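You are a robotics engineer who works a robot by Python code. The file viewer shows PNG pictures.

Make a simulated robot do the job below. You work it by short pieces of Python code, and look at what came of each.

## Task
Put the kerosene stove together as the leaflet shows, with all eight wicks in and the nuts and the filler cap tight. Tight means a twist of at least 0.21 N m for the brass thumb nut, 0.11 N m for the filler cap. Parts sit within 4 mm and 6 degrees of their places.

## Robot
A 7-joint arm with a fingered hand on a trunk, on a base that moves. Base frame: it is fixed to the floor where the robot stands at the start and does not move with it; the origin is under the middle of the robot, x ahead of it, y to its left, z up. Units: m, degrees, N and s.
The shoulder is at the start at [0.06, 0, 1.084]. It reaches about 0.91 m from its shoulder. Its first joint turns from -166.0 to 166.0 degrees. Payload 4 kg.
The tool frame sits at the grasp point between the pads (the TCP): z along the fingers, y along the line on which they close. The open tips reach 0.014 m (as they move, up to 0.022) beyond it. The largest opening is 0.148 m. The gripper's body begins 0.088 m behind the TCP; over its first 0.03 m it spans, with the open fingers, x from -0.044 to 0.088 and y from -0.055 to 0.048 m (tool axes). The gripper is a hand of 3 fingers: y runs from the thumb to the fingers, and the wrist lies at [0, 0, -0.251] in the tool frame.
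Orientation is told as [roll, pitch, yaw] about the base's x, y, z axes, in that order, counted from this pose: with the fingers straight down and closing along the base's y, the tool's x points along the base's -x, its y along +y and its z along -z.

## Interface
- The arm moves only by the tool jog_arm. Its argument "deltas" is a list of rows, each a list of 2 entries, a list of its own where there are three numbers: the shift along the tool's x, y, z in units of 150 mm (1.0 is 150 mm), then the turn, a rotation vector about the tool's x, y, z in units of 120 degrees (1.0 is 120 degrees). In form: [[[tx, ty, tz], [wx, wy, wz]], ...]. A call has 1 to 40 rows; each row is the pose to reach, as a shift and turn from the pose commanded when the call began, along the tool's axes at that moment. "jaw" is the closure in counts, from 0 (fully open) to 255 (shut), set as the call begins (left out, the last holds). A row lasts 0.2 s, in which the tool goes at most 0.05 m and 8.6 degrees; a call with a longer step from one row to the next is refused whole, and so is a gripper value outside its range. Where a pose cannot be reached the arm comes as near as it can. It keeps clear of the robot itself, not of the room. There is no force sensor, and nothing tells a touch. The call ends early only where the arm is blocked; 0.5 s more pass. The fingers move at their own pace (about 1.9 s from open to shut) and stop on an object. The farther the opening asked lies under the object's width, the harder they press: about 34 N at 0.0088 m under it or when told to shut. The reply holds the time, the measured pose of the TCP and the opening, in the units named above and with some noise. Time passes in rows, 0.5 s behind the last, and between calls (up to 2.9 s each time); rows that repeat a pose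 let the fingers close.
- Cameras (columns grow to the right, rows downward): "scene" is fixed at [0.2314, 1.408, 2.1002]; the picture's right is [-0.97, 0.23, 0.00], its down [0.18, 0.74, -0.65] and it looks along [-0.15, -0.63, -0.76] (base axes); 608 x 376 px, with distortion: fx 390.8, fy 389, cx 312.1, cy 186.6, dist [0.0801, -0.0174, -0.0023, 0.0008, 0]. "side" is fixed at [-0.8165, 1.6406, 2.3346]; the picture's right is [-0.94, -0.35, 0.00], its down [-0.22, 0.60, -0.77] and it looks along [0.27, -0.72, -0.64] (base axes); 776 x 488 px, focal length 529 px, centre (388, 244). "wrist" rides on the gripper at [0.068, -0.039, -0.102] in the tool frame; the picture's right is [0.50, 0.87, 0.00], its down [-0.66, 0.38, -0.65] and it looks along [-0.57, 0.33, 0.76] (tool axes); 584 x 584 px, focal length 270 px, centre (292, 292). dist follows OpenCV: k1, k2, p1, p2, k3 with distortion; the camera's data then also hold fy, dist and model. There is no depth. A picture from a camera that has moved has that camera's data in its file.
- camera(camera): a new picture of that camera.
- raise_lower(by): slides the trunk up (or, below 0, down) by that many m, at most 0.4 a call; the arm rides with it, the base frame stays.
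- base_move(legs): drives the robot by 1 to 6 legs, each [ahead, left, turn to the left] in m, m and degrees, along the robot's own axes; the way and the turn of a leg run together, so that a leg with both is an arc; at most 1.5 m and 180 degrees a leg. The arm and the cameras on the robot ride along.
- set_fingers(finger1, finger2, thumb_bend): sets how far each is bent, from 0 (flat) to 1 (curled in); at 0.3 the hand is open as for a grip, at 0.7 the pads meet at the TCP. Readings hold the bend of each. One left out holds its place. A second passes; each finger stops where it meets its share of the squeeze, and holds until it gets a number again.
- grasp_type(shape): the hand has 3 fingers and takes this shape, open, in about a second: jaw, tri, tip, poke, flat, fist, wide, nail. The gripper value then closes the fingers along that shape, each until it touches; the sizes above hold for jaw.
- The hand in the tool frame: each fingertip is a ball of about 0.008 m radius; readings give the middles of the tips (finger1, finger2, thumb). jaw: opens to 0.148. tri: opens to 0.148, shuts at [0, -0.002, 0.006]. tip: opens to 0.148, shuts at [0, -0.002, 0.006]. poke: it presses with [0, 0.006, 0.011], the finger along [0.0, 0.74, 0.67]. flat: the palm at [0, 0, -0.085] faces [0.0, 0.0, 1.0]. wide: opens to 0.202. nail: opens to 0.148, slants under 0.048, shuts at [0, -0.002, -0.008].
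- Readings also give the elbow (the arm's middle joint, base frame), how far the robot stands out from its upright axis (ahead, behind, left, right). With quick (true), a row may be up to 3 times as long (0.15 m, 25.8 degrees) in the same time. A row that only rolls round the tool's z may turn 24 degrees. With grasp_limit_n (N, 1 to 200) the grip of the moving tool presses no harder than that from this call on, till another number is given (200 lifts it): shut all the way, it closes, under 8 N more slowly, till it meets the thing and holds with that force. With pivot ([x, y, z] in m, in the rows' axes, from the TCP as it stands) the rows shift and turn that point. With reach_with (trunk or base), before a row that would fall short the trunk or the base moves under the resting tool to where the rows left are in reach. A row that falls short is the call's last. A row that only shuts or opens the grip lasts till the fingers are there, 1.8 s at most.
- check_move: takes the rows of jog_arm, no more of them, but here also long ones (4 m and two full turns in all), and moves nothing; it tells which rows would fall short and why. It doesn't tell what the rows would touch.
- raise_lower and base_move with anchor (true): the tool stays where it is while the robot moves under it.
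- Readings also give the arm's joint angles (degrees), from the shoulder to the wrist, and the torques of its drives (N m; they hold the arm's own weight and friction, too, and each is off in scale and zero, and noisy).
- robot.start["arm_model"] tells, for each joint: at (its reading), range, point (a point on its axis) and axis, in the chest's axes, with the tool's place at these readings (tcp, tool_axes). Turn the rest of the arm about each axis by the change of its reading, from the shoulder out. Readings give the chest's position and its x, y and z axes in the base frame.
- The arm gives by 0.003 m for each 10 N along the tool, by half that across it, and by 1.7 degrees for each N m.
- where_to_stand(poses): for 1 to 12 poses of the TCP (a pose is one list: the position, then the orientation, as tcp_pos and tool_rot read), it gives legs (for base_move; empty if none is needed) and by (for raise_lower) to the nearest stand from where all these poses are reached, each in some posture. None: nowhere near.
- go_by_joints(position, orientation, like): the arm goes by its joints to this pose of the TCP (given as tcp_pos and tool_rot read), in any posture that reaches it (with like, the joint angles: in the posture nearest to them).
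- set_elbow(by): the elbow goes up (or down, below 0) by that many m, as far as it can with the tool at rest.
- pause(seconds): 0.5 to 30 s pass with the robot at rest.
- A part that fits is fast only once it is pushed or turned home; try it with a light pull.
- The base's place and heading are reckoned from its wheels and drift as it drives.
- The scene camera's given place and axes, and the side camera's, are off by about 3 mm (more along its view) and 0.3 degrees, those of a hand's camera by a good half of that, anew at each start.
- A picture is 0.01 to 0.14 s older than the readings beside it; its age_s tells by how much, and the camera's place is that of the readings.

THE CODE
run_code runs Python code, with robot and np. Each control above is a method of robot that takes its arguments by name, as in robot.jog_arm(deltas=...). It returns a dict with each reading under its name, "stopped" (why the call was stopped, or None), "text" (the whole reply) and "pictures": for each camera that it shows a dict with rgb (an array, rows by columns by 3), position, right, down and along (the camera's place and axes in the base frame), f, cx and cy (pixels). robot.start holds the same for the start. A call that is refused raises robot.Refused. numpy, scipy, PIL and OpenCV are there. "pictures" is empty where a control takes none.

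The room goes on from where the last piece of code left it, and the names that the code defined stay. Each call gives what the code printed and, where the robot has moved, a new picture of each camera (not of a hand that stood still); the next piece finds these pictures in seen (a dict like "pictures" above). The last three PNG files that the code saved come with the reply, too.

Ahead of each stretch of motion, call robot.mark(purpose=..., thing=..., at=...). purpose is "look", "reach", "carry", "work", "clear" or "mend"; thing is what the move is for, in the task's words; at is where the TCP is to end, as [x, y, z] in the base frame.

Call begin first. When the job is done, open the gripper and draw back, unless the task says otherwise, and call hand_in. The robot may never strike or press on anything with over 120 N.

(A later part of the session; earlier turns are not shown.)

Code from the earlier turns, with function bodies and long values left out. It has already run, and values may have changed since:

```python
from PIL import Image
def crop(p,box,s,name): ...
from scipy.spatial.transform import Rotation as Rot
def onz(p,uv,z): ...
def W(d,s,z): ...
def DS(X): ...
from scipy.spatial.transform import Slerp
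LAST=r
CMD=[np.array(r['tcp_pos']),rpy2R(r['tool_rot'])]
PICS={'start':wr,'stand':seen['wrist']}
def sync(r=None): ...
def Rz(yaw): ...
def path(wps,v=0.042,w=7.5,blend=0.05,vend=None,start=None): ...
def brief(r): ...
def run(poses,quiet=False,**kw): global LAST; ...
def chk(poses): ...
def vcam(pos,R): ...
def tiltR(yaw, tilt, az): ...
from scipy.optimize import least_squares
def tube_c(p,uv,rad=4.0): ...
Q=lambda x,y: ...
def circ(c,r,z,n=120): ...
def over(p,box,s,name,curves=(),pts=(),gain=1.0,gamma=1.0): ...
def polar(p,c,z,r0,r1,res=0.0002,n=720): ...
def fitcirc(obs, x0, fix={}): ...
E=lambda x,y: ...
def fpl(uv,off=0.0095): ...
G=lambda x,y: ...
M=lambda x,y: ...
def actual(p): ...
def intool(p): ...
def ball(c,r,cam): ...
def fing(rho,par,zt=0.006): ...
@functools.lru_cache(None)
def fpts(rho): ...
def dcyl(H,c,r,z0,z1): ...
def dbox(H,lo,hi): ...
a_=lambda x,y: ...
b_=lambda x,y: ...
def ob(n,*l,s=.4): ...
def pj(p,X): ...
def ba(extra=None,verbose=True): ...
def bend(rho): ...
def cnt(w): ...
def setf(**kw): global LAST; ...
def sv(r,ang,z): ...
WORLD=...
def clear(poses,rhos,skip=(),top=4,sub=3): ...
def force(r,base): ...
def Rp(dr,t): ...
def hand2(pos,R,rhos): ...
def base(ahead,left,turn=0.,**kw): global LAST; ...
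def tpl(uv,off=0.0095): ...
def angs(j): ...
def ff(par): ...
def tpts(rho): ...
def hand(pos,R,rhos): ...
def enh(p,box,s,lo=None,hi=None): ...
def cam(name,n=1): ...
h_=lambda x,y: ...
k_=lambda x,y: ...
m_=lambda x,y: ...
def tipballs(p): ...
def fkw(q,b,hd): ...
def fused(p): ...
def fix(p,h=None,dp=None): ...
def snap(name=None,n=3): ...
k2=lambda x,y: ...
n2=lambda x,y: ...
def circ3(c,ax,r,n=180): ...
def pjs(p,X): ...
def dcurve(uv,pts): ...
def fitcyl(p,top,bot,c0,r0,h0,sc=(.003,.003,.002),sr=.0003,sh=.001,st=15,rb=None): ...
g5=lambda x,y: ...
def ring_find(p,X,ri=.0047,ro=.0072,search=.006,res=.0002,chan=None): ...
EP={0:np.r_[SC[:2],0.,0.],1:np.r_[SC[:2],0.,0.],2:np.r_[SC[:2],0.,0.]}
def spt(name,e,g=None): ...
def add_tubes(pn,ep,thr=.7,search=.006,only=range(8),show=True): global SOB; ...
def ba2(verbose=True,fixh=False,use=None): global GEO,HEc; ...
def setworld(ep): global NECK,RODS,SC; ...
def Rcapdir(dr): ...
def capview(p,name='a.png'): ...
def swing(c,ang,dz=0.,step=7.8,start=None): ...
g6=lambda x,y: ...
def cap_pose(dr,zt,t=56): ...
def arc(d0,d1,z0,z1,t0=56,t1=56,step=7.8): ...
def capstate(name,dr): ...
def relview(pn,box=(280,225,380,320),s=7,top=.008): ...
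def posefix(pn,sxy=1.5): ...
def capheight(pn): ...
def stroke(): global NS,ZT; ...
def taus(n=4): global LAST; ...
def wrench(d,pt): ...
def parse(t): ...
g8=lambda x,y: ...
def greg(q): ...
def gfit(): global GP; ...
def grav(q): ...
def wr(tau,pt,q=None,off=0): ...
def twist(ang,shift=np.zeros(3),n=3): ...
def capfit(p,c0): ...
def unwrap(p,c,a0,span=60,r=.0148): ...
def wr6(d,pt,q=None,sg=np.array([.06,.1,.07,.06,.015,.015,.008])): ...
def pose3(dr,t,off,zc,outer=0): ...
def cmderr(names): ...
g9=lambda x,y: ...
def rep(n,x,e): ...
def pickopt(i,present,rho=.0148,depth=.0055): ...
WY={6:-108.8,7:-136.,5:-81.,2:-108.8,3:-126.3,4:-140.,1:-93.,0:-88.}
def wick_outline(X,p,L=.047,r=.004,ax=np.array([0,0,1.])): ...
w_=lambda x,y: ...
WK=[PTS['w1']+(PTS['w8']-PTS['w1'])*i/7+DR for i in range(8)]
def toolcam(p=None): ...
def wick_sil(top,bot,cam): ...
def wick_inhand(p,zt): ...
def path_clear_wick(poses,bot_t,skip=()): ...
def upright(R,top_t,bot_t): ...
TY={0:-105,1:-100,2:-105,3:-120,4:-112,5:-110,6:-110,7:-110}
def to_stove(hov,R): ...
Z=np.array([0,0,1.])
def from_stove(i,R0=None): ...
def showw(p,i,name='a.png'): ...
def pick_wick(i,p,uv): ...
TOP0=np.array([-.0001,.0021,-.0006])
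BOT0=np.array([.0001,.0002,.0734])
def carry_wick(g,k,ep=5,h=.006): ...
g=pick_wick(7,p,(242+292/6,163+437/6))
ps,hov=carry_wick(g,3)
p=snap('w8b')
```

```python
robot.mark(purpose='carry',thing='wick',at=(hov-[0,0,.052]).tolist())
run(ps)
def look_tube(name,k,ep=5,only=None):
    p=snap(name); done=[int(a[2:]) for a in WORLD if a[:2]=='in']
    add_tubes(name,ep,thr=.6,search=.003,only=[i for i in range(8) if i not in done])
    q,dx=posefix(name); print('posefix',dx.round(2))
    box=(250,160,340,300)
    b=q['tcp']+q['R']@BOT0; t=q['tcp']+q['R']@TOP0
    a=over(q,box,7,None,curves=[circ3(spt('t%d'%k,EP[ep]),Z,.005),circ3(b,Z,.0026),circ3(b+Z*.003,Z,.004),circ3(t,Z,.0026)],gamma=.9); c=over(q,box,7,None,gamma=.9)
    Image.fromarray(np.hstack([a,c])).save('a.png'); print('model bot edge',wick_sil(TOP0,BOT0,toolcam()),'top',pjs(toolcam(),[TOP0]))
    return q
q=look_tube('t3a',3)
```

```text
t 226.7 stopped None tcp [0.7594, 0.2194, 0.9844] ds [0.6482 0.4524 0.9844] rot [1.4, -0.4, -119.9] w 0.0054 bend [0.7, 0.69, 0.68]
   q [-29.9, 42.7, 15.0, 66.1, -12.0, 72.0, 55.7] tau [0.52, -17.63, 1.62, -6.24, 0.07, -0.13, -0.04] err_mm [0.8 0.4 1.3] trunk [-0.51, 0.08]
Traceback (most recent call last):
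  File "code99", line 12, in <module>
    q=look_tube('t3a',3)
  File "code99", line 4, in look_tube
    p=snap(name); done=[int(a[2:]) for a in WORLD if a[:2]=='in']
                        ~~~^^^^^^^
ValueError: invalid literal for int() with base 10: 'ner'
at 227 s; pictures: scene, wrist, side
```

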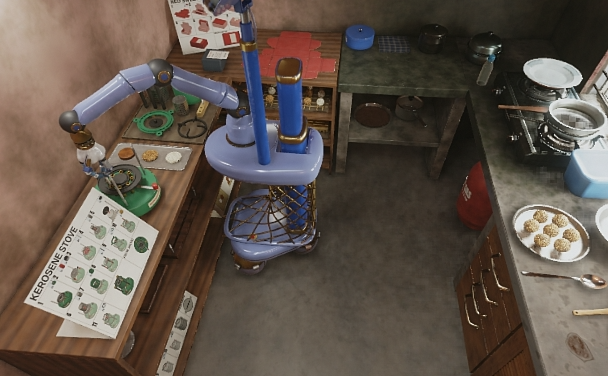

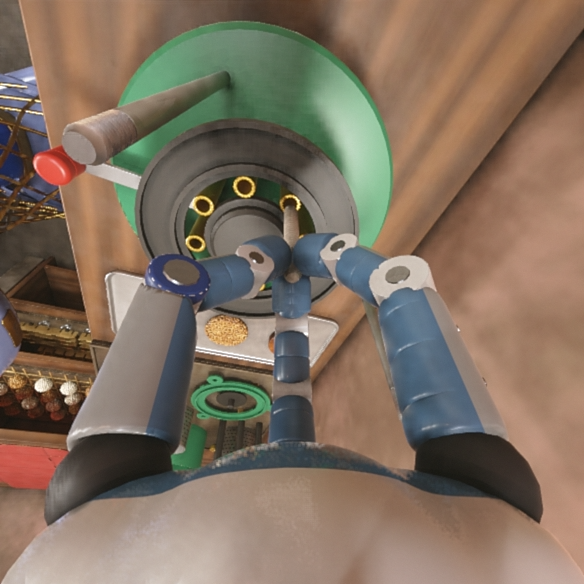

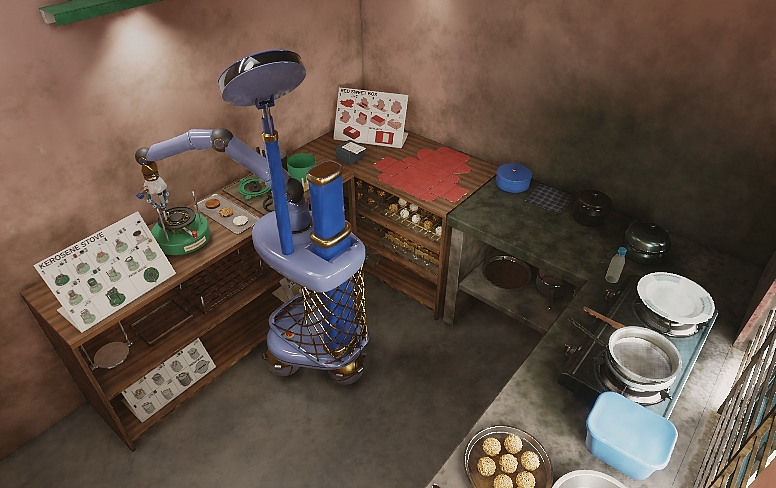

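```python
DONE=[4]
def look_tube(name,k,ep=5):
    p=snap(name)
    add_tubes(name,ep,thr=.6,search=.003,only=[i for i in range(8) if i not in DONE])
    q,dx=posefix(name); print('posefix',dx.round(2))
    box=(250,160,340,300)
    b=q['tcp']+q['R']@BOT0; t=q['tcp']+q['R']@TOP0
    a=over(q,box,7,None,curves=[circ3(spt('t%d'%k,EP[ep]),Z,.005),circ3(b,Z,.0026),circ3(b+Z*.003,Z,.004),circ3(t,Z,.0026)],gamma=.9); c=over(q,box,7,None,gamma=.9)
    Image.fromarray(np.hstack([a,c])).save('a.png'); print('model bot edge',wick_sil(TOP0,BOT0,toolcam()),'top',pjs(toolcam(),[TOP0]),'bot-T',((DS(b)-DS(spt('t%d'%k,EP[ep])))*1000).round(1))
    return q
q=look_tube('t3a',3)
```

```text
t3a [(0, 0.81, [0.4, -1.2]), (1, 0.81, [0.3, -1.2]), (2, 0.91, [0.4, -1.1]), (3, 0.76, [0.4, -0.8]), (5, 0.11, [-1.7, 1.6]), (6, 0.08, [1.2, -1.2]), (7, 0.0, [0.9, 3.3])]
posefix [-0.09  1.02 -0.16  0.06 -0.14 -0.23]
model bot edge (np.float64(204.01202602313322), np.float64(291.51713682659823)) top [[294.758  275.7051]] bot-T [0.5 1.3 7.5]
at 227 s; pictures: a.png
```

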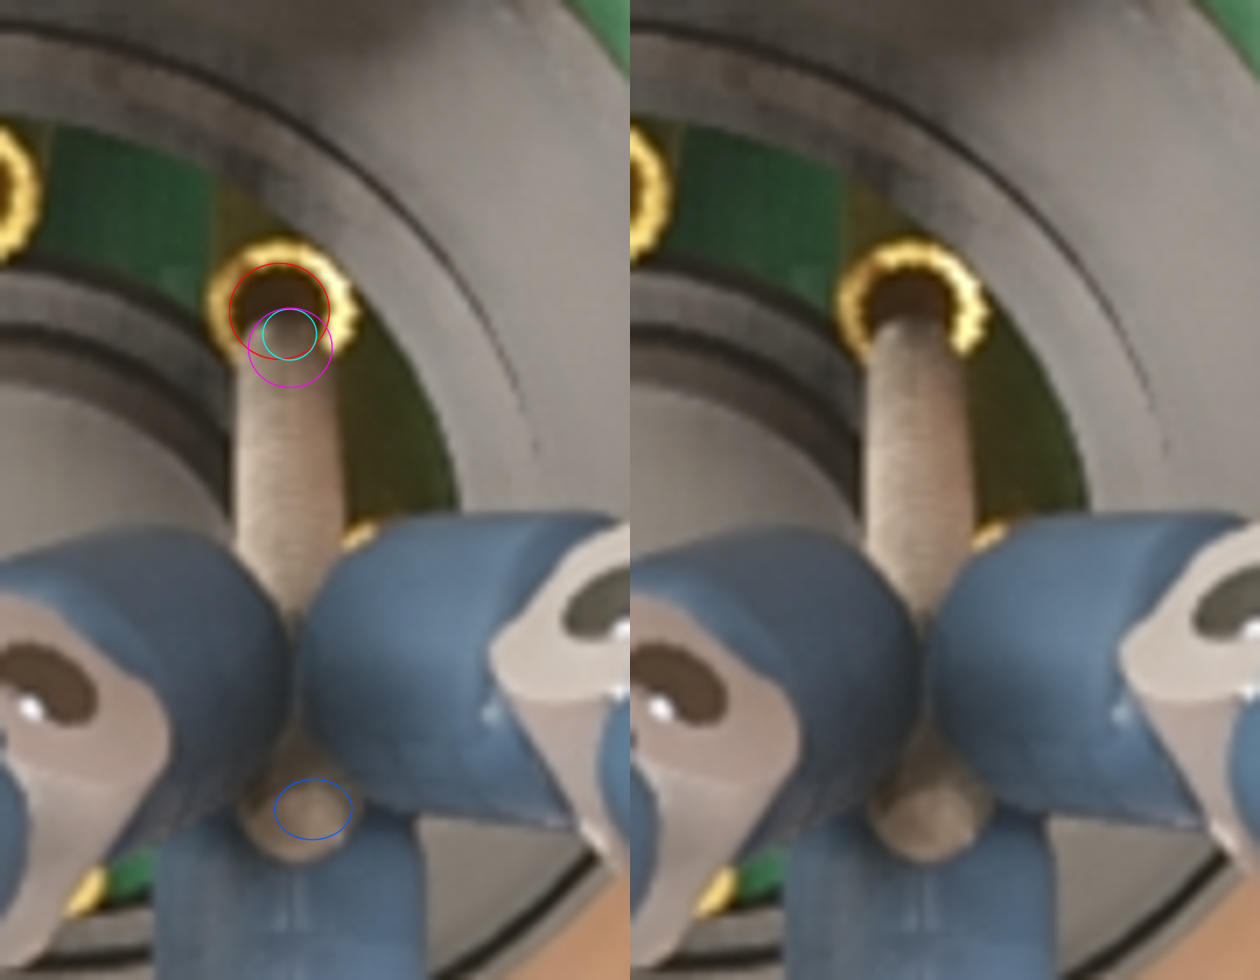

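```python
def inhand(bu,bv,tu,tv,zt=-.0006):
    tc=toolcam()
    def f(x):
        t=np.array([x[0],x[1],zt*1000])/1000; b=np.array([x[2],x[3],zt*1000+74])/1000
        e,u=wick_sil(t,b,tc); return np.r_[pjs(tc,[t])[0]-[tu,tv],u-bu,e-bv]
    x=least_squares(f,np.zeros(4)).x; print('inhand mm',x.round(1))
    return np.array([x[0],x[1],zt*1000])/1000,np.array([x[2],x[3],zt*1000+74])/1000
def insert(q,k,t_t,b_t,ep=5,zrel=.932):
    T=spt('t%d'%k,EP[ep]); R0=CMD[1]; dR=upright(q['R'],t_t,b_t)@q['R'].T; R=dR@R0
    print('tilt fix',np.degrees(Rot.from_matrix(dR).magnitude()).round(2))
    b=q['tcp']+q['R']@b_t; bc=CMD[0]+R0@b_t
    tgt=bc+(T-b)*np.array([.9,.9,1])  # commanded bottom at the tube's mouth
    print('shift',(DS(T-b)*1000).round(1))
    dz=zrel-(T[2]+b_t[2])
    hs=[.003,.0005,-.003,-.009,-.02,-.033,dz+.003,dz]
    ps=[(tgt+[0,0,h]-R@b_t,R) for h in hs]
    clear(ps,.0115,top=4); return ps
t_t,b_t=inhand(290.9,204.5,292.6,277.4)
ps=insert(q,3,t_t,b_t)
run(ps)
p=snap('t3b'); crop(p,(220,170,370,310),6,'b.png')
```

```text
inhand mm [-1.5  1.7 -0.3  0. ]
tilt fix 0.54
shift [-0.2 -0.9 -7.5]
clear [('plate', np.float64(0.007)), ('in4', np.float64(0.0077)), ('rodB', np.float64(0.0211)), ('rodA', np.float64(0.0412))]
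t 228.6 stopped None tcp [0.7584, 0.2191, 0.9305] ds [0.6473 0.4518 0.9305] rot [1.4, -0.4, -119.9] w 0.0054 bend [0.7, 0.69, 0.68]
   q [-29.9, 45.3, 14.2, 71.0, -12.5, 64.4, 56.3] tau [0.12, -18.86, 1.27, -5.41, -0.04, 0.01, -0.02] err_mm [-0.2  0.2  0. ] trunk [-0.51, 0.08]
at 229 s; pictures: scene, wrist, side, b.png
```

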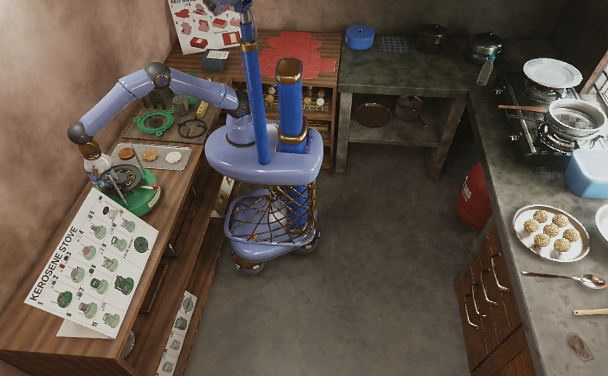

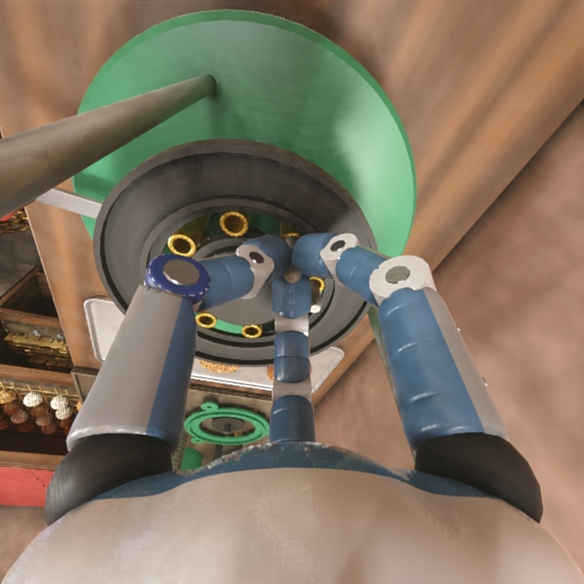

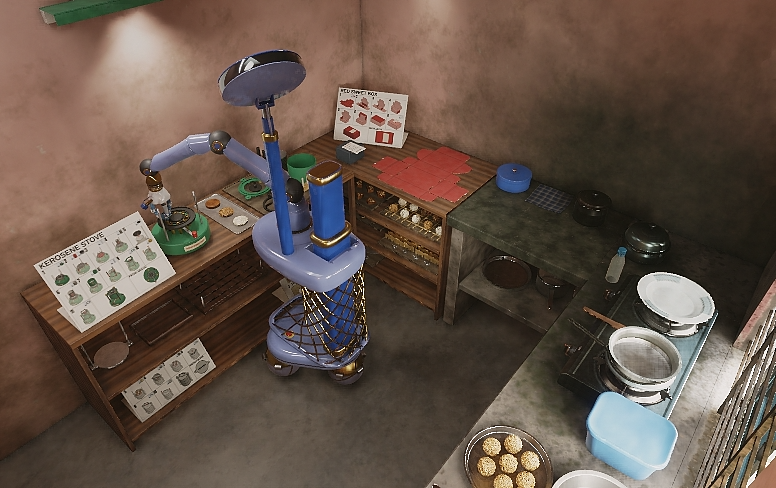

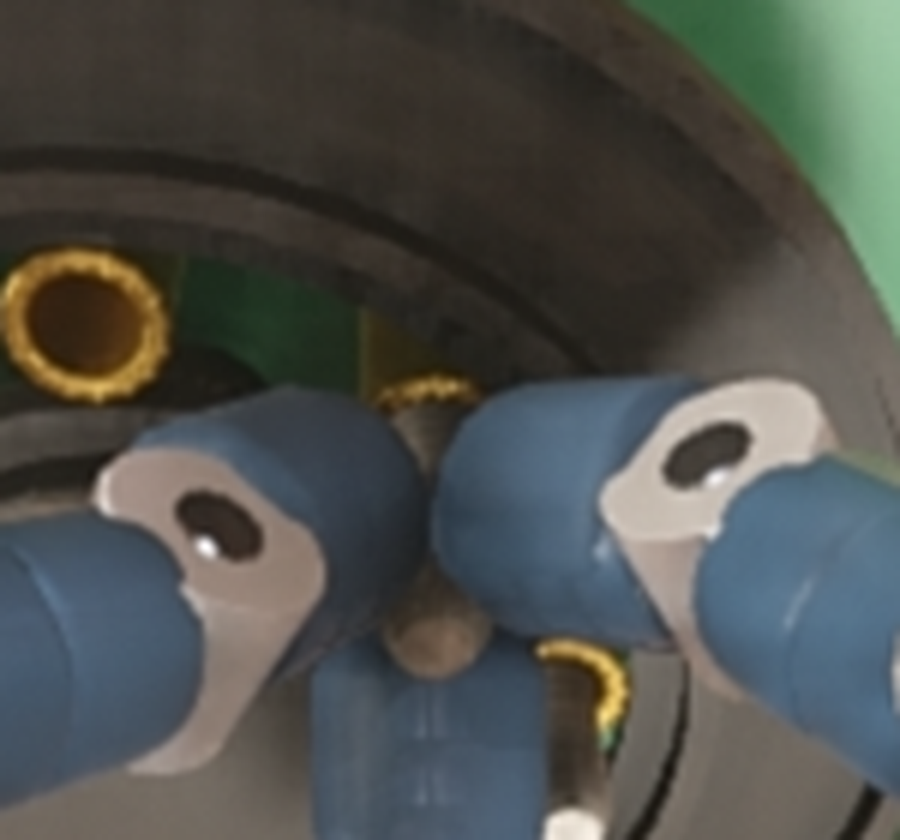

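```python
def release_next(k,i):
    robot.mark(purpose='clear',thing='wick',at=(CMD[0]+[0,0,.06]).tolist())
    run([(CMD[0].copy(),CMD[1])],jaw=cnt(.0136),quiet=True)
    p=snap('t%dr'%k); crop(p,(220,190,370,320),5,'b.png')
    DONE.append(k); WORLD['in%d'%k]=(spt('t%d'%k,EP[5]),.0043,.9,.924)
    if i is None: return
    ps=path(from_stove(i),v=.046,w=8,blend=.04)
    clear(ps,.0165,skip=('plate','in%d'%k),top=4)
    return ps
ps=release_next(3,5)
robot.mark(purpose='reach',thing='wick',at=WK[5].tolist())
run(ps)
p=snap('w6a'); showw(p,5)
```

```text
clear [('in4', np.float64(0.0099)), ('inner', np.float64(0.021)), ('rodB', np.float64(0.0228)), ('green', np.float64(0.0251))]
t 234.3 stopped None tcp [0.3909, -0.3622, 0.8993] ds [ 0.4868 -0.2169  0.8993] rot [-0.1, 0.2, -81.1] w 0.013 bend [0.66, 0.66, 0.66]
   q [50.3, 27.1, 3.8, 108.9, -2.5, 44.3, -73.2] tau [0.12, -13.79, 0.45, -4.94, -0.06, -0.01, 0.11] err_mm [ 0.1 -1.  -0.3] trunk [-0.51, 0.08]
box (241, 161, 341, 271) pred [291.5602 231.8619]
at 234 s; pictures: scene, wrist, side, b.png, a.png
```

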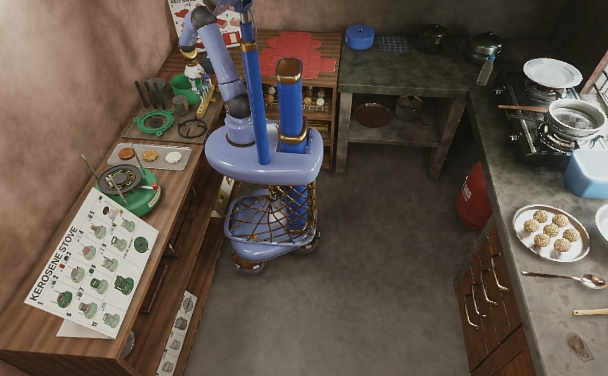

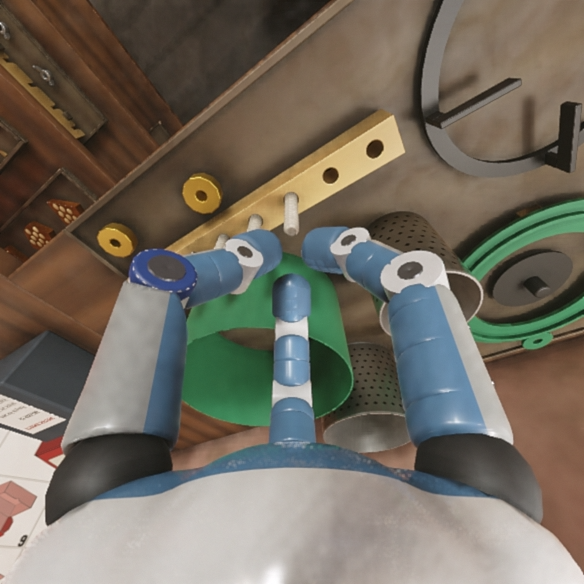

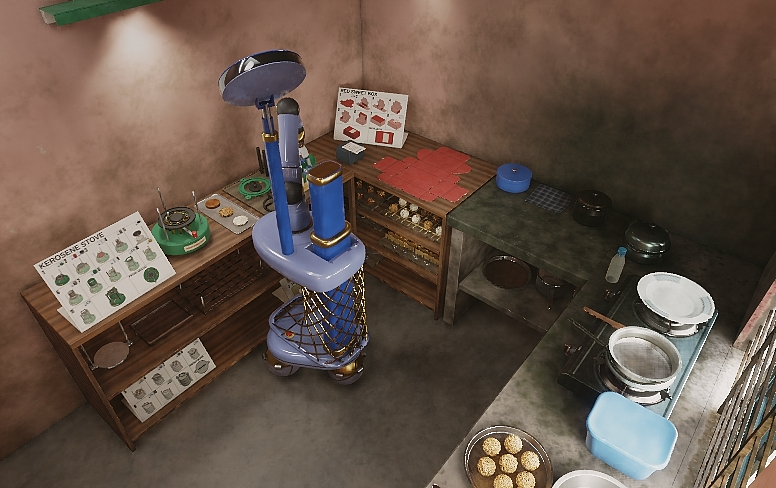

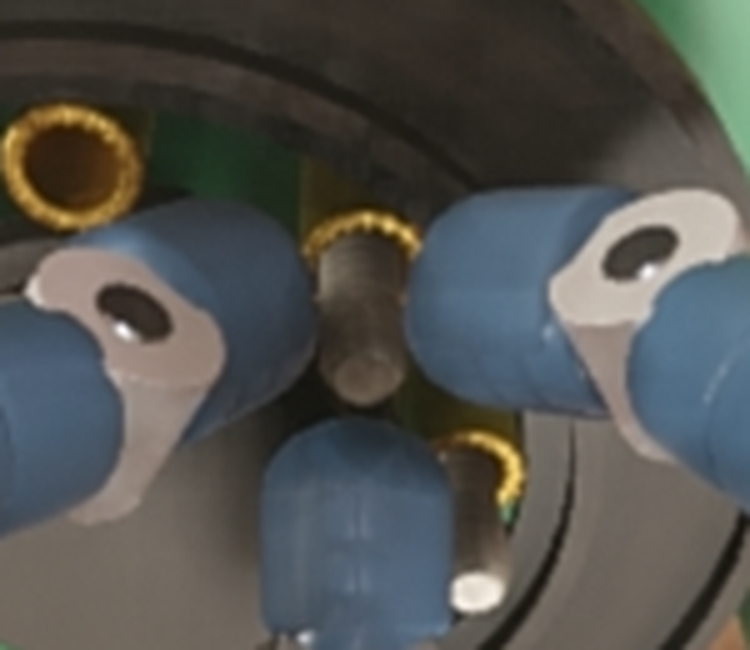

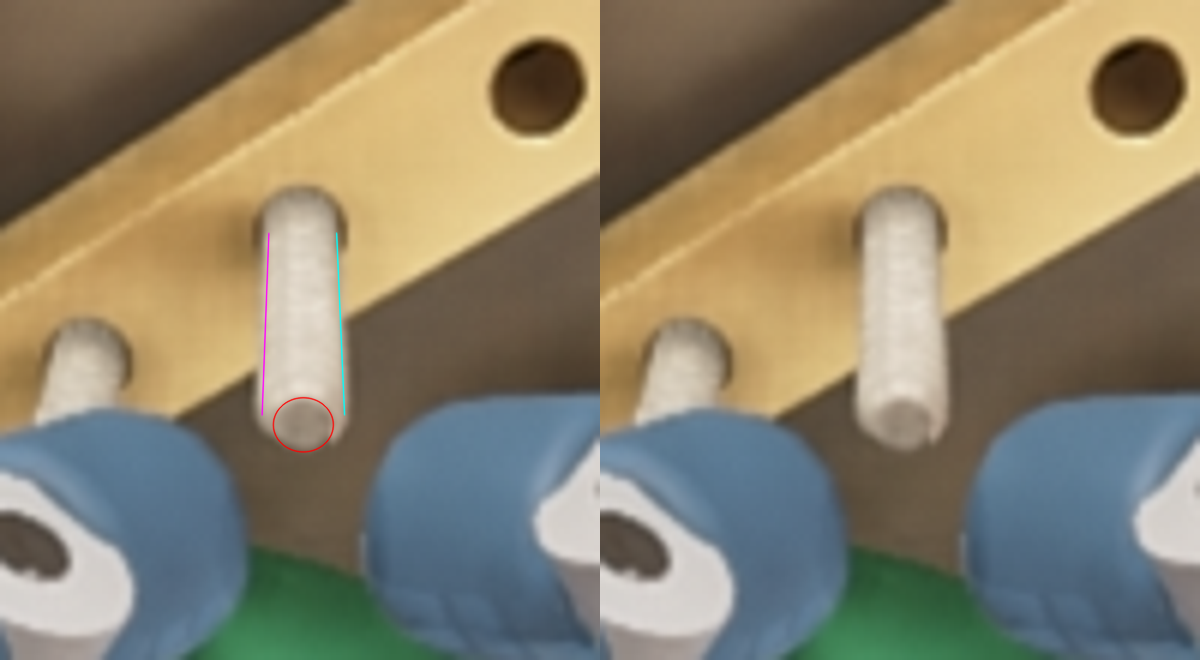

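```python
g=pick_wick(5,p,(241+302/6,161+424/6))
ps,hov=carry_wick(g,2)
clear(ps,.0115,top=4); path_clear_wick(ps,BOT0,skip=('plate',))
w=LAST['width']; print('width',w)
assert .003<w<.008
robot.mark(purpose='carry',thing='wick',at=(hov-[0,0,.046]).tolist())
run(ps)
q=look_tube('t2a',2)
```

```text
wick seen [-0.2 -0.   0. ]
clear [('green', np.float64(0.01)), ('inner', np.float64(0.0116)), ('w5', np.float64(0.0126))]
t 236.6 stopped None tcp [0.3905, -0.36, 0.8614] ds [ 0.4857 -0.2149  0.8614] rot [-0.1, 0.2, -81.1] w 0.0068 bend [0.7, 0.7, 0.68]
   q [50.1, 31.1, 3.4, 110.6, -2.9, 38.6, -72.8] tau [0.1, -14.47, 0.53, -4.55, 0.03, -0.03, -0.01] err_mm [ 1.4  0.7 -0.2] trunk [-0.51, 0.08]
clear [('inner', np.float64(0.0119)), ('w5', np.float64(0.0123)), ('green', np.float64(0.0144)), ('rodB', np.float64(0.0306))]
wick clear inner 0.0192
width 0.0068
t 241.5 stopped None tcp [0.7292, 0.2304, 0.9834] ds [0.616  0.4531 0.9834] rot [1.5, 0.0, -105.2] w 0.0067 bend [0.7, 0.69, 0.68]
   q [-26.8, 38.4, 21.7, 75.2, -15.3, 68.1, 45.8] tau [0.01, -16.78, 1.55, -6.11, -0.08, -0.07, -0.06] err_mm [ 1.3 -0.4  0.3] trunk [-0.51, 0.08]
t2a [(0, 0.82, [0.2, -0.4]), (1, 0.79, [0.2, -0.3]), (2, 0.52, [0.1, -0.2]), (5, 0.3, [-1.7, -1.2]), (6, 0.71, [-0.1, -0.4]), (7, 0.0, [-1.6, 3.4])]
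posefix [-0.03  0.45  0.04  0.   -0.    0.13]
model bot edge (np.float64(204.01202602313322), np.float64(291.51713682659823)) top [[294.758  275.7051]] bot-T [1.  1.2 6.8]
at 242 s; pictures: scene, wrist, side, a.png
```

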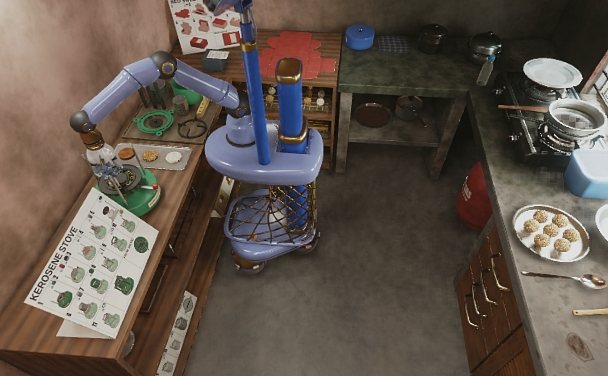

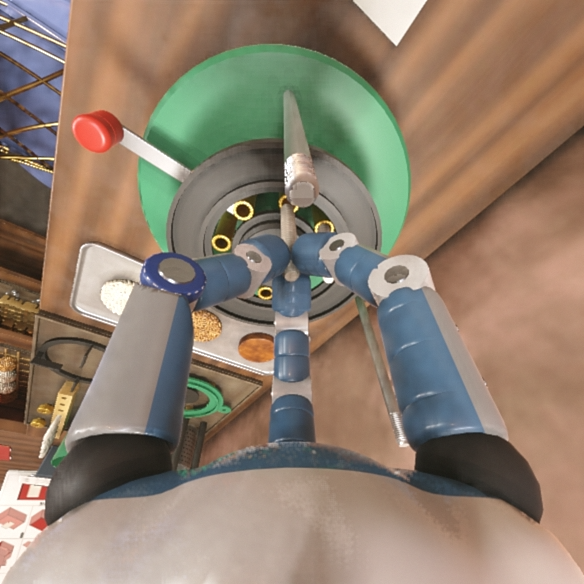

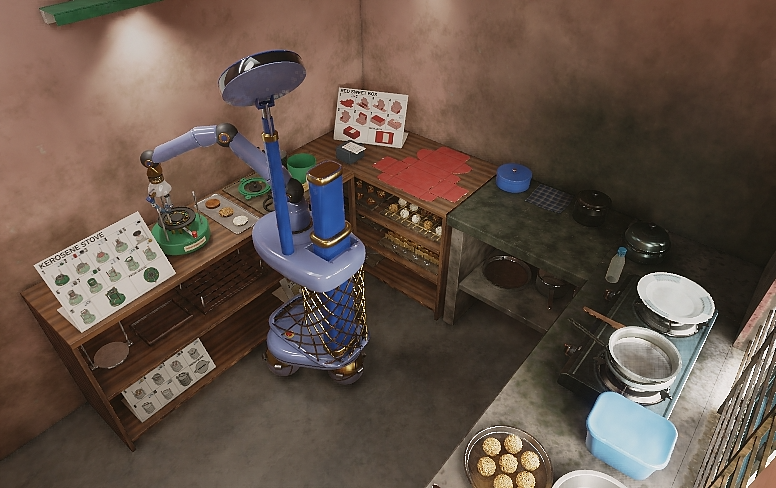

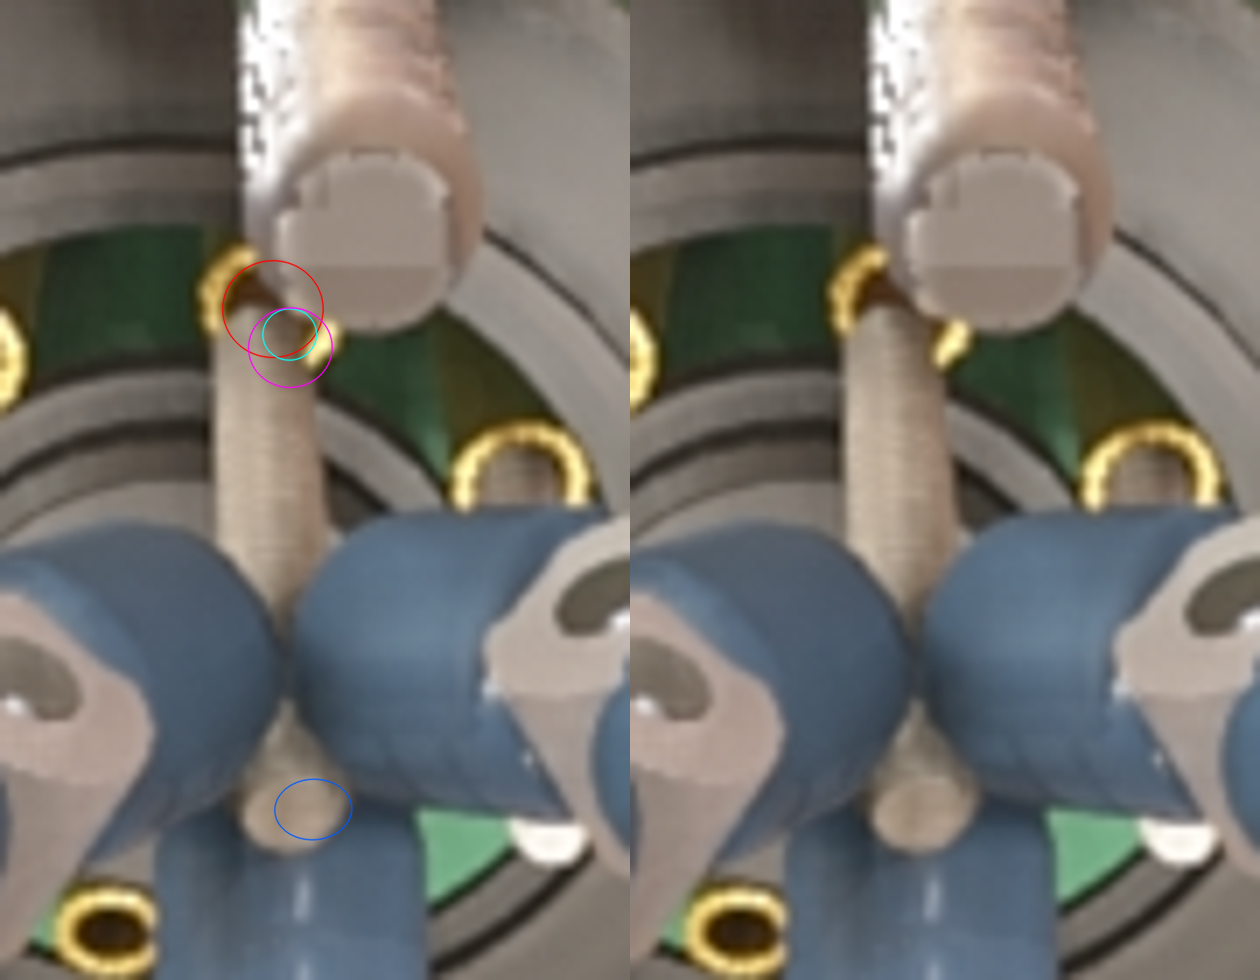

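```python
t_t,b_t=inhand(287.4,203.4,291.4,276.4)
ps=insert(q,2,t_t,b_t,zrel=.942)
```

```text
inhand mm [-1.3  0.9 -0.9 -2.5]
tilt fix 1.23
shift [ 1.6 -0.1 -6.7]
clear [('rodB', np.float64(0.0058)), ('plate', np.float64(0.0176)), ('in3', np.float64(0.0191)), ('in4', np.float64(0.0372))]
at 242 s; pictures: none, as the robot has not moved
```

```python
run(ps)
p=snap('t2b'); crop(p,(220,170,370,310),5,'c.png')
e=p['tcp']-CMD[0]; print('err',e*1000)
def topshift(a,b):
    x=PICS[a]['rgbf'].mean(2); y=PICS[b]['rgbf'].mean(2); 
    return x,y
```

```text
t 243.6 stopped None tcp [0.7267, 0.2308, 0.9424] ds [0.6136 0.4527 0.9424] rot [2.4, 0.0, -105.0] w 0.0067 bend [0.7, 0.69, 0.68]
   q [-27.4, 40.1, 20.5, 80.0, -16.7, 60.9, 47.3] tau [-0.02, -17.38, 1.91, -6.12, 0.04, 0.08, -0.06] err_mm [-1.1 -0.3  1.1] trunk [-0.51, 0.08]
err [-0.0967 -0.0457  0.5922]
at 244 s; pictures: scene, wrist, side, c.png
```

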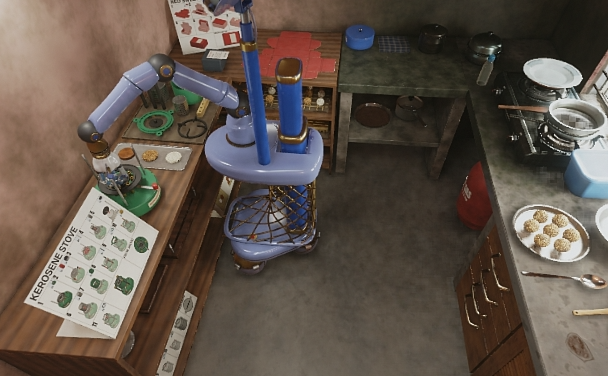

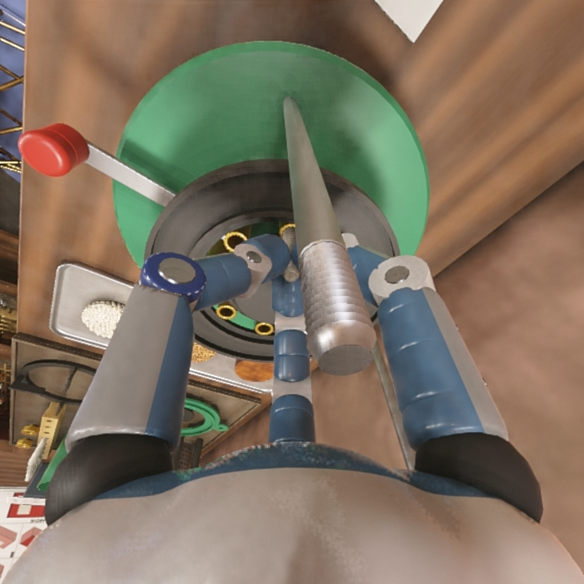

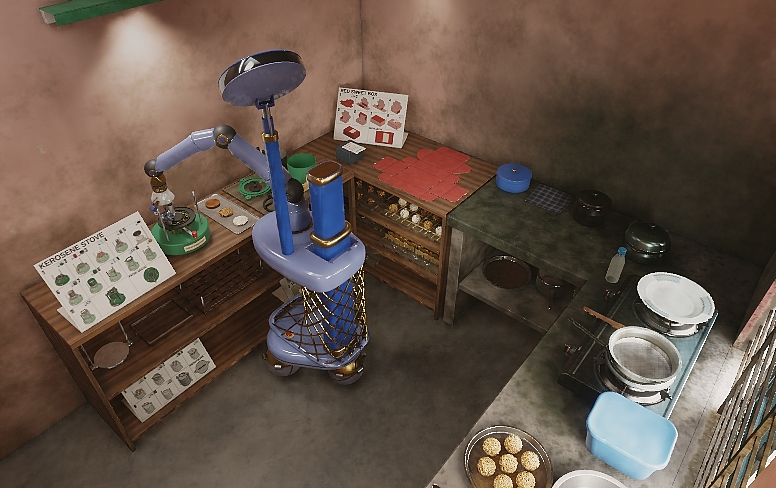

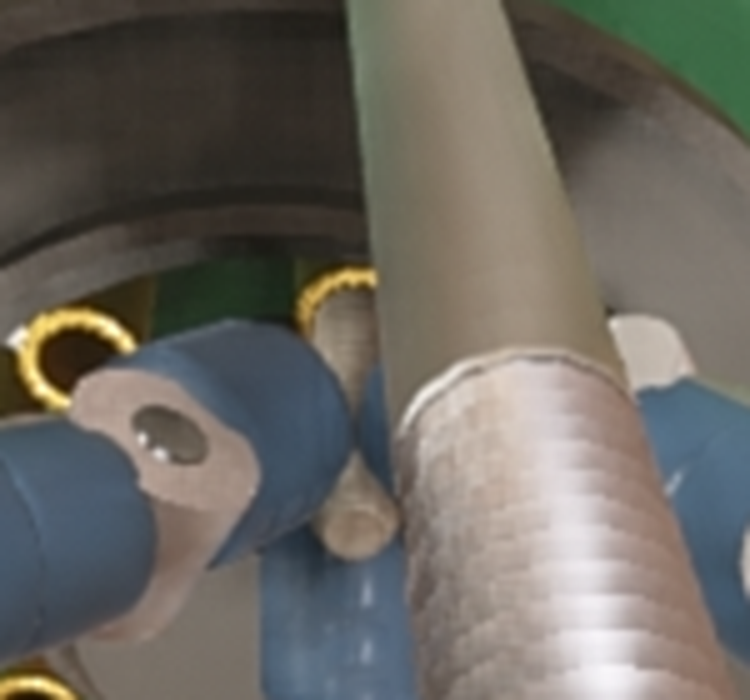

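```python
ps=release_next(2,2)
robot.mark(purpose='reach',thing='wick',at=WK[2].tolist())
run(ps)
p=snap('w3a'); showw(p,2)
```

```text
clear [('green', np.float64(0.0097)), ('rodB', np.float64(0.013)), ('in3', np.float64(0.0226)), ('rodC', np.float64(0.024))]
t 249.6 stopped None tcp [0.3578, -0.4477, 0.8974] ds [ 0.483  -0.3085  0.8974] rot [0.0, 0.2, -109.1] w 0.0117 bend [0.67, 0.66, 0.67]
   q [55.8, 36.7, 1.6, 91.9, -1.0, 51.6, -53.8] tau [-0.56, -16.49, 0.1, -5.51, 0.04, -0.04, -0.01] err_mm [-1.9  0.8 -2. ] trunk [-0.51, 0.08]
box (243, 165, 343, 275) pred [293.6501 235.2201]
at 250 s; pictures: scene, wrist, side, b.png, a.png
```

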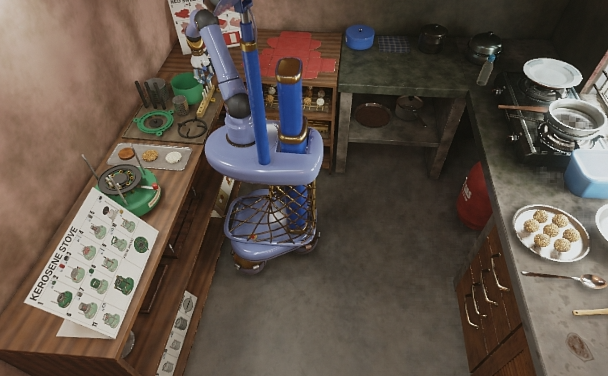

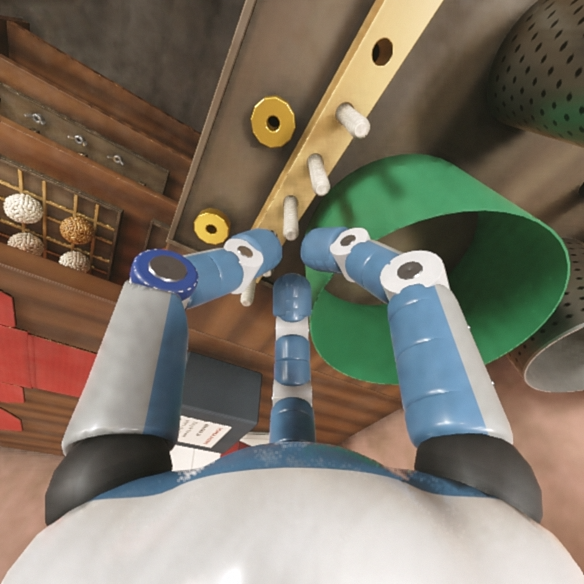

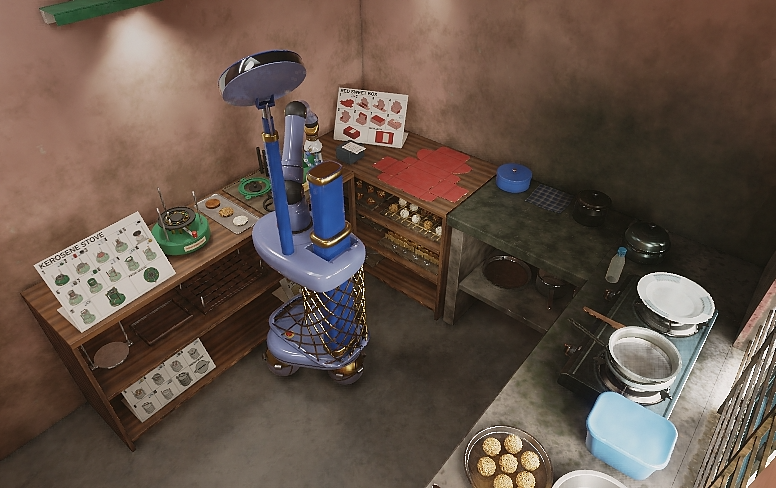

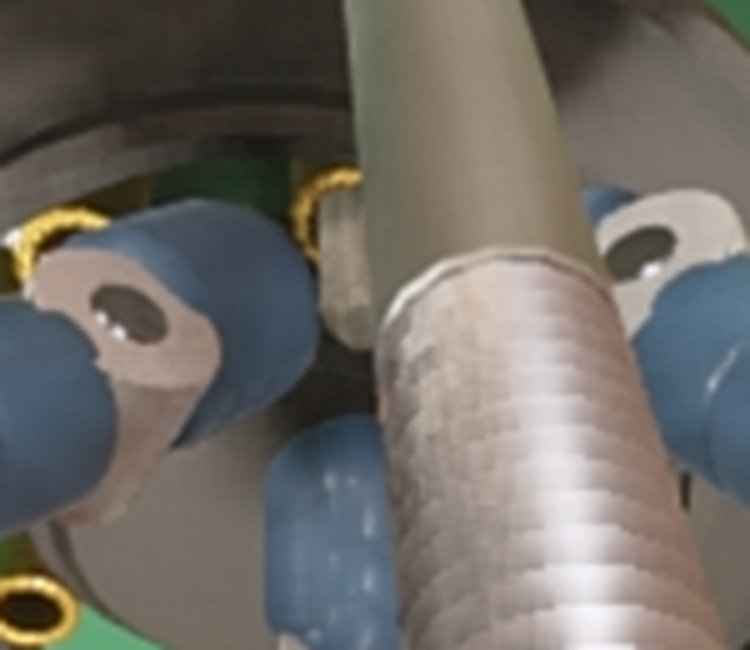

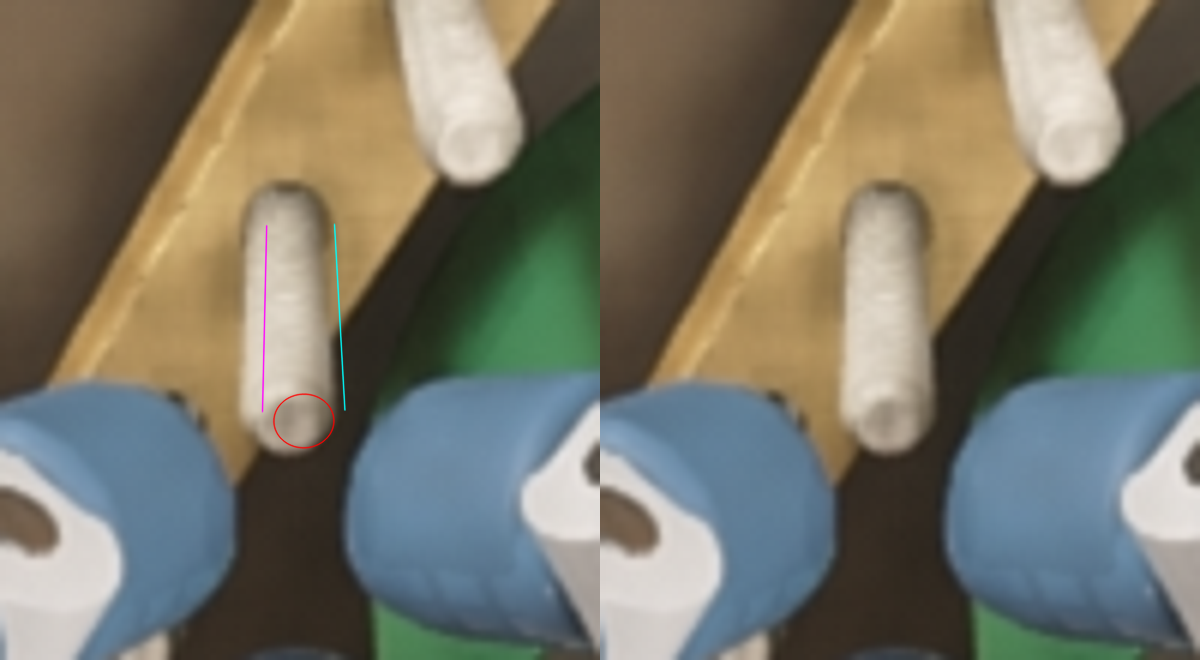

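```python
G_=WORLD['green']
ims=[]
for n in ['w8a','w6a','w3a']:
    q=fix(PICS[n]); c=np.array([G_[0][0],G_[0][1],0])
    ims.append(over(q,(160,130,584,460),2,None,curves=[circ3(c+[0,0,.887],Z,.075),circ3(c+[0,0,.787],Z,.075)]))
Image.fromarray(np.vstack(ims[1:])).save('a.png')
R=CMD[1]; clear([(WK[2],R)],.0165)
```

```text
clear [('green', np.float64(0.0017)), ('w4', np.float64(0.002)), ('w2', np.float64(0.0027)), ('w3', np.float64(0.004))]
at 250 s; pictures: a.png
```

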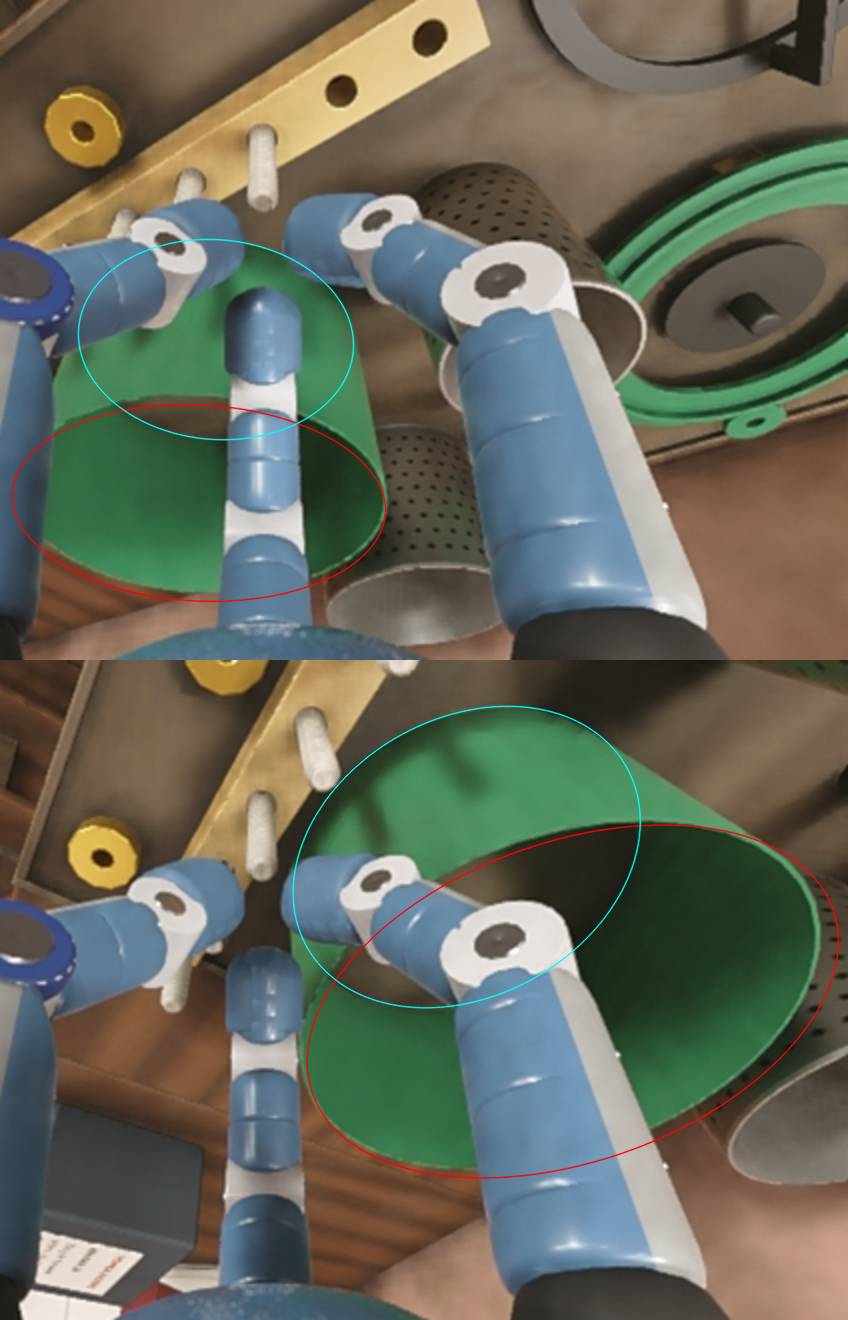

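```python
o1=np.array([(200,395),(100,406),(320,424),(385,495),(365,548),(320,577),(200,592),(100,573)])/2+[160,130]
o2=np.array([(650,163),(550,173),(450,210),(740,178),(819,275),(790,360),(700,445),(470,508),(360,490),(305,420)])/2+[160,130]
x,res=fitcirc([(fix(PICS['w6a']),o1),(fix(PICS['w3a']),o2)],[*G_[0][:2],.075,.887]); print(DS([x[0],x[1],0]),x[2:],res)
ims=[]
for n in ['w8a','w6a','w3a']:
    q=fix(PICS[n]); c=np.array([x[0],x[1],0])
    ims.append(over(q,(160,130,584,460),2,None,curves=[circ3(c+[0,0,x[3]],Z,x[2]),circ3(c+[0,0,.787],Z,x[2])]))
Image.fromarray(np.vstack([ims[0],ims[2]])).save('a.png')
WORLD['green']=(np.array([x[0],x[1],0]),x[2]+.0005,.787,x[3]+.0005)
X=onz(p,np.array([243+288/6,165+424/6]),WK[2][2])
clear([(X-R@np.array([0,.0012,0]),R)],.0165)
```

```text
[ 0.5898 -0.3116  0.    ] [0.0775 0.8797] [-0.6 -0.2 -0.7  0.2  1.6  2.9 -1.1 -0.5 -0.3  0.4  0.8 -0.3 -0.7 -1.1 -0.4 -2.5  2.5  0.4]
clear [('w2', np.float64(0.0002)), ('w4', np.float64(0.001)), ('w3', np.float64(0.002)), ('green', np.float64(0.0053))]
at 250 s; pictures: a.png
```

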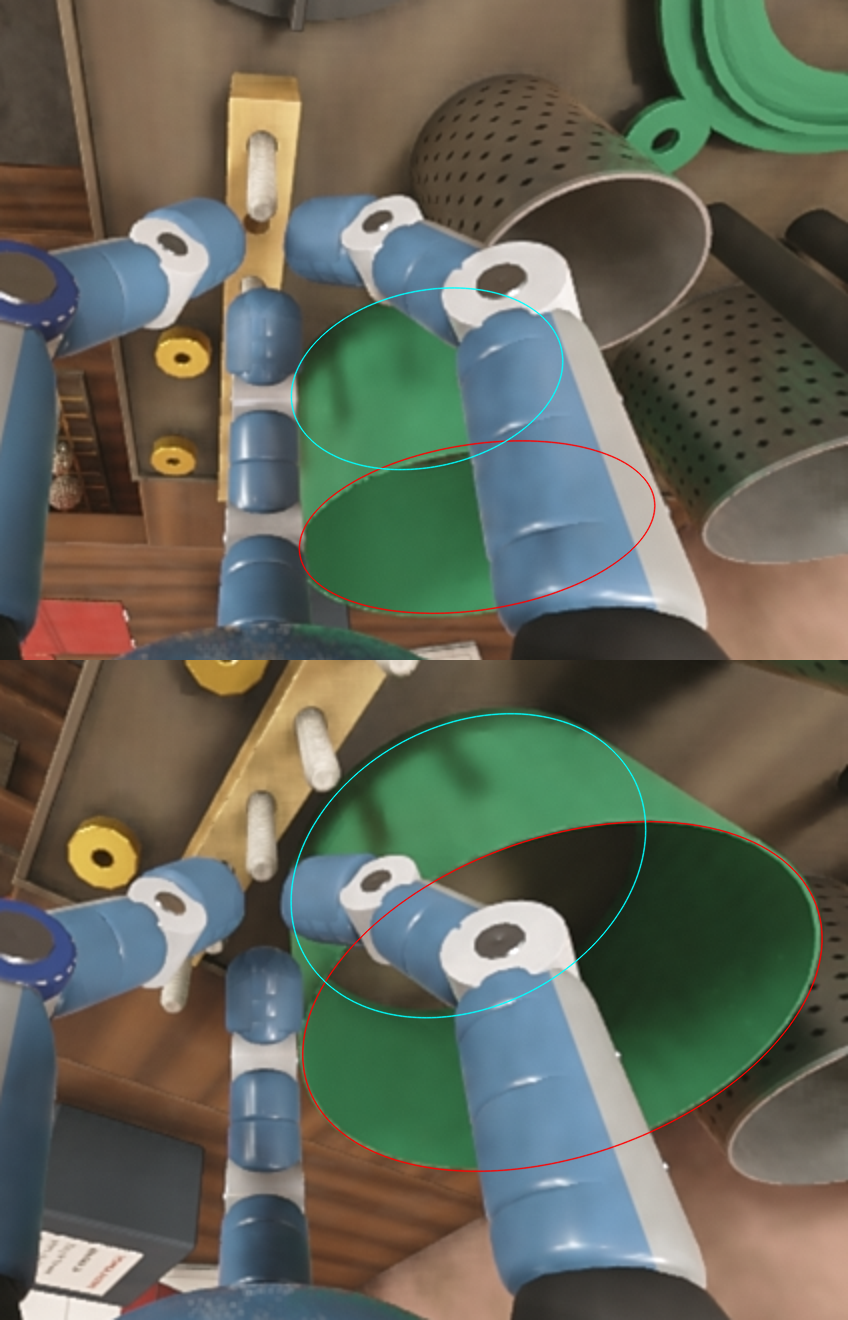

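```python
g=pick_wick(2,p,(243+288/6,165+424/6))
ps,hov=carry_wick(g,5)
clear(ps,.0115,top=4); path_clear_wick(ps,BOT0,skip=('plate',))
w=LAST['width']; print('width',w)
assert .003<w<.008
```

```text
wick seen [-1.2 -1.   0. ]
clear [('w2', np.float64(0.0012)), ('w4', np.float64(0.0015)), ('green', np.float64(0.0042))]
t 251.9 stopped None tcp [0.3583, -0.4484, 0.862] ds [ 0.4837 -0.309   0.862 ] rot [0.0, 0.2, -109.1] w 0.0056 bend [0.69, 0.69, 0.68]
   q [55.7, 40.4, 1.5, 93.0, -1.1, 46.8, -53.8] tau [-0.08, -17.05, 0.26, -5.21, 0.01, 0.0, -0.01] err_mm [0.  0.4 0.6] trunk [-0.51, 0.08]
clear [('w2', np.float64(0.0033)), ('w4', np.float64(0.0037)), ('green', np.float64(0.0054)), ('w1', np.float64(0.0274))]
wick clear w4 0.018
width 0.0056
at 252 s; pictures: scene, wrist, side
```

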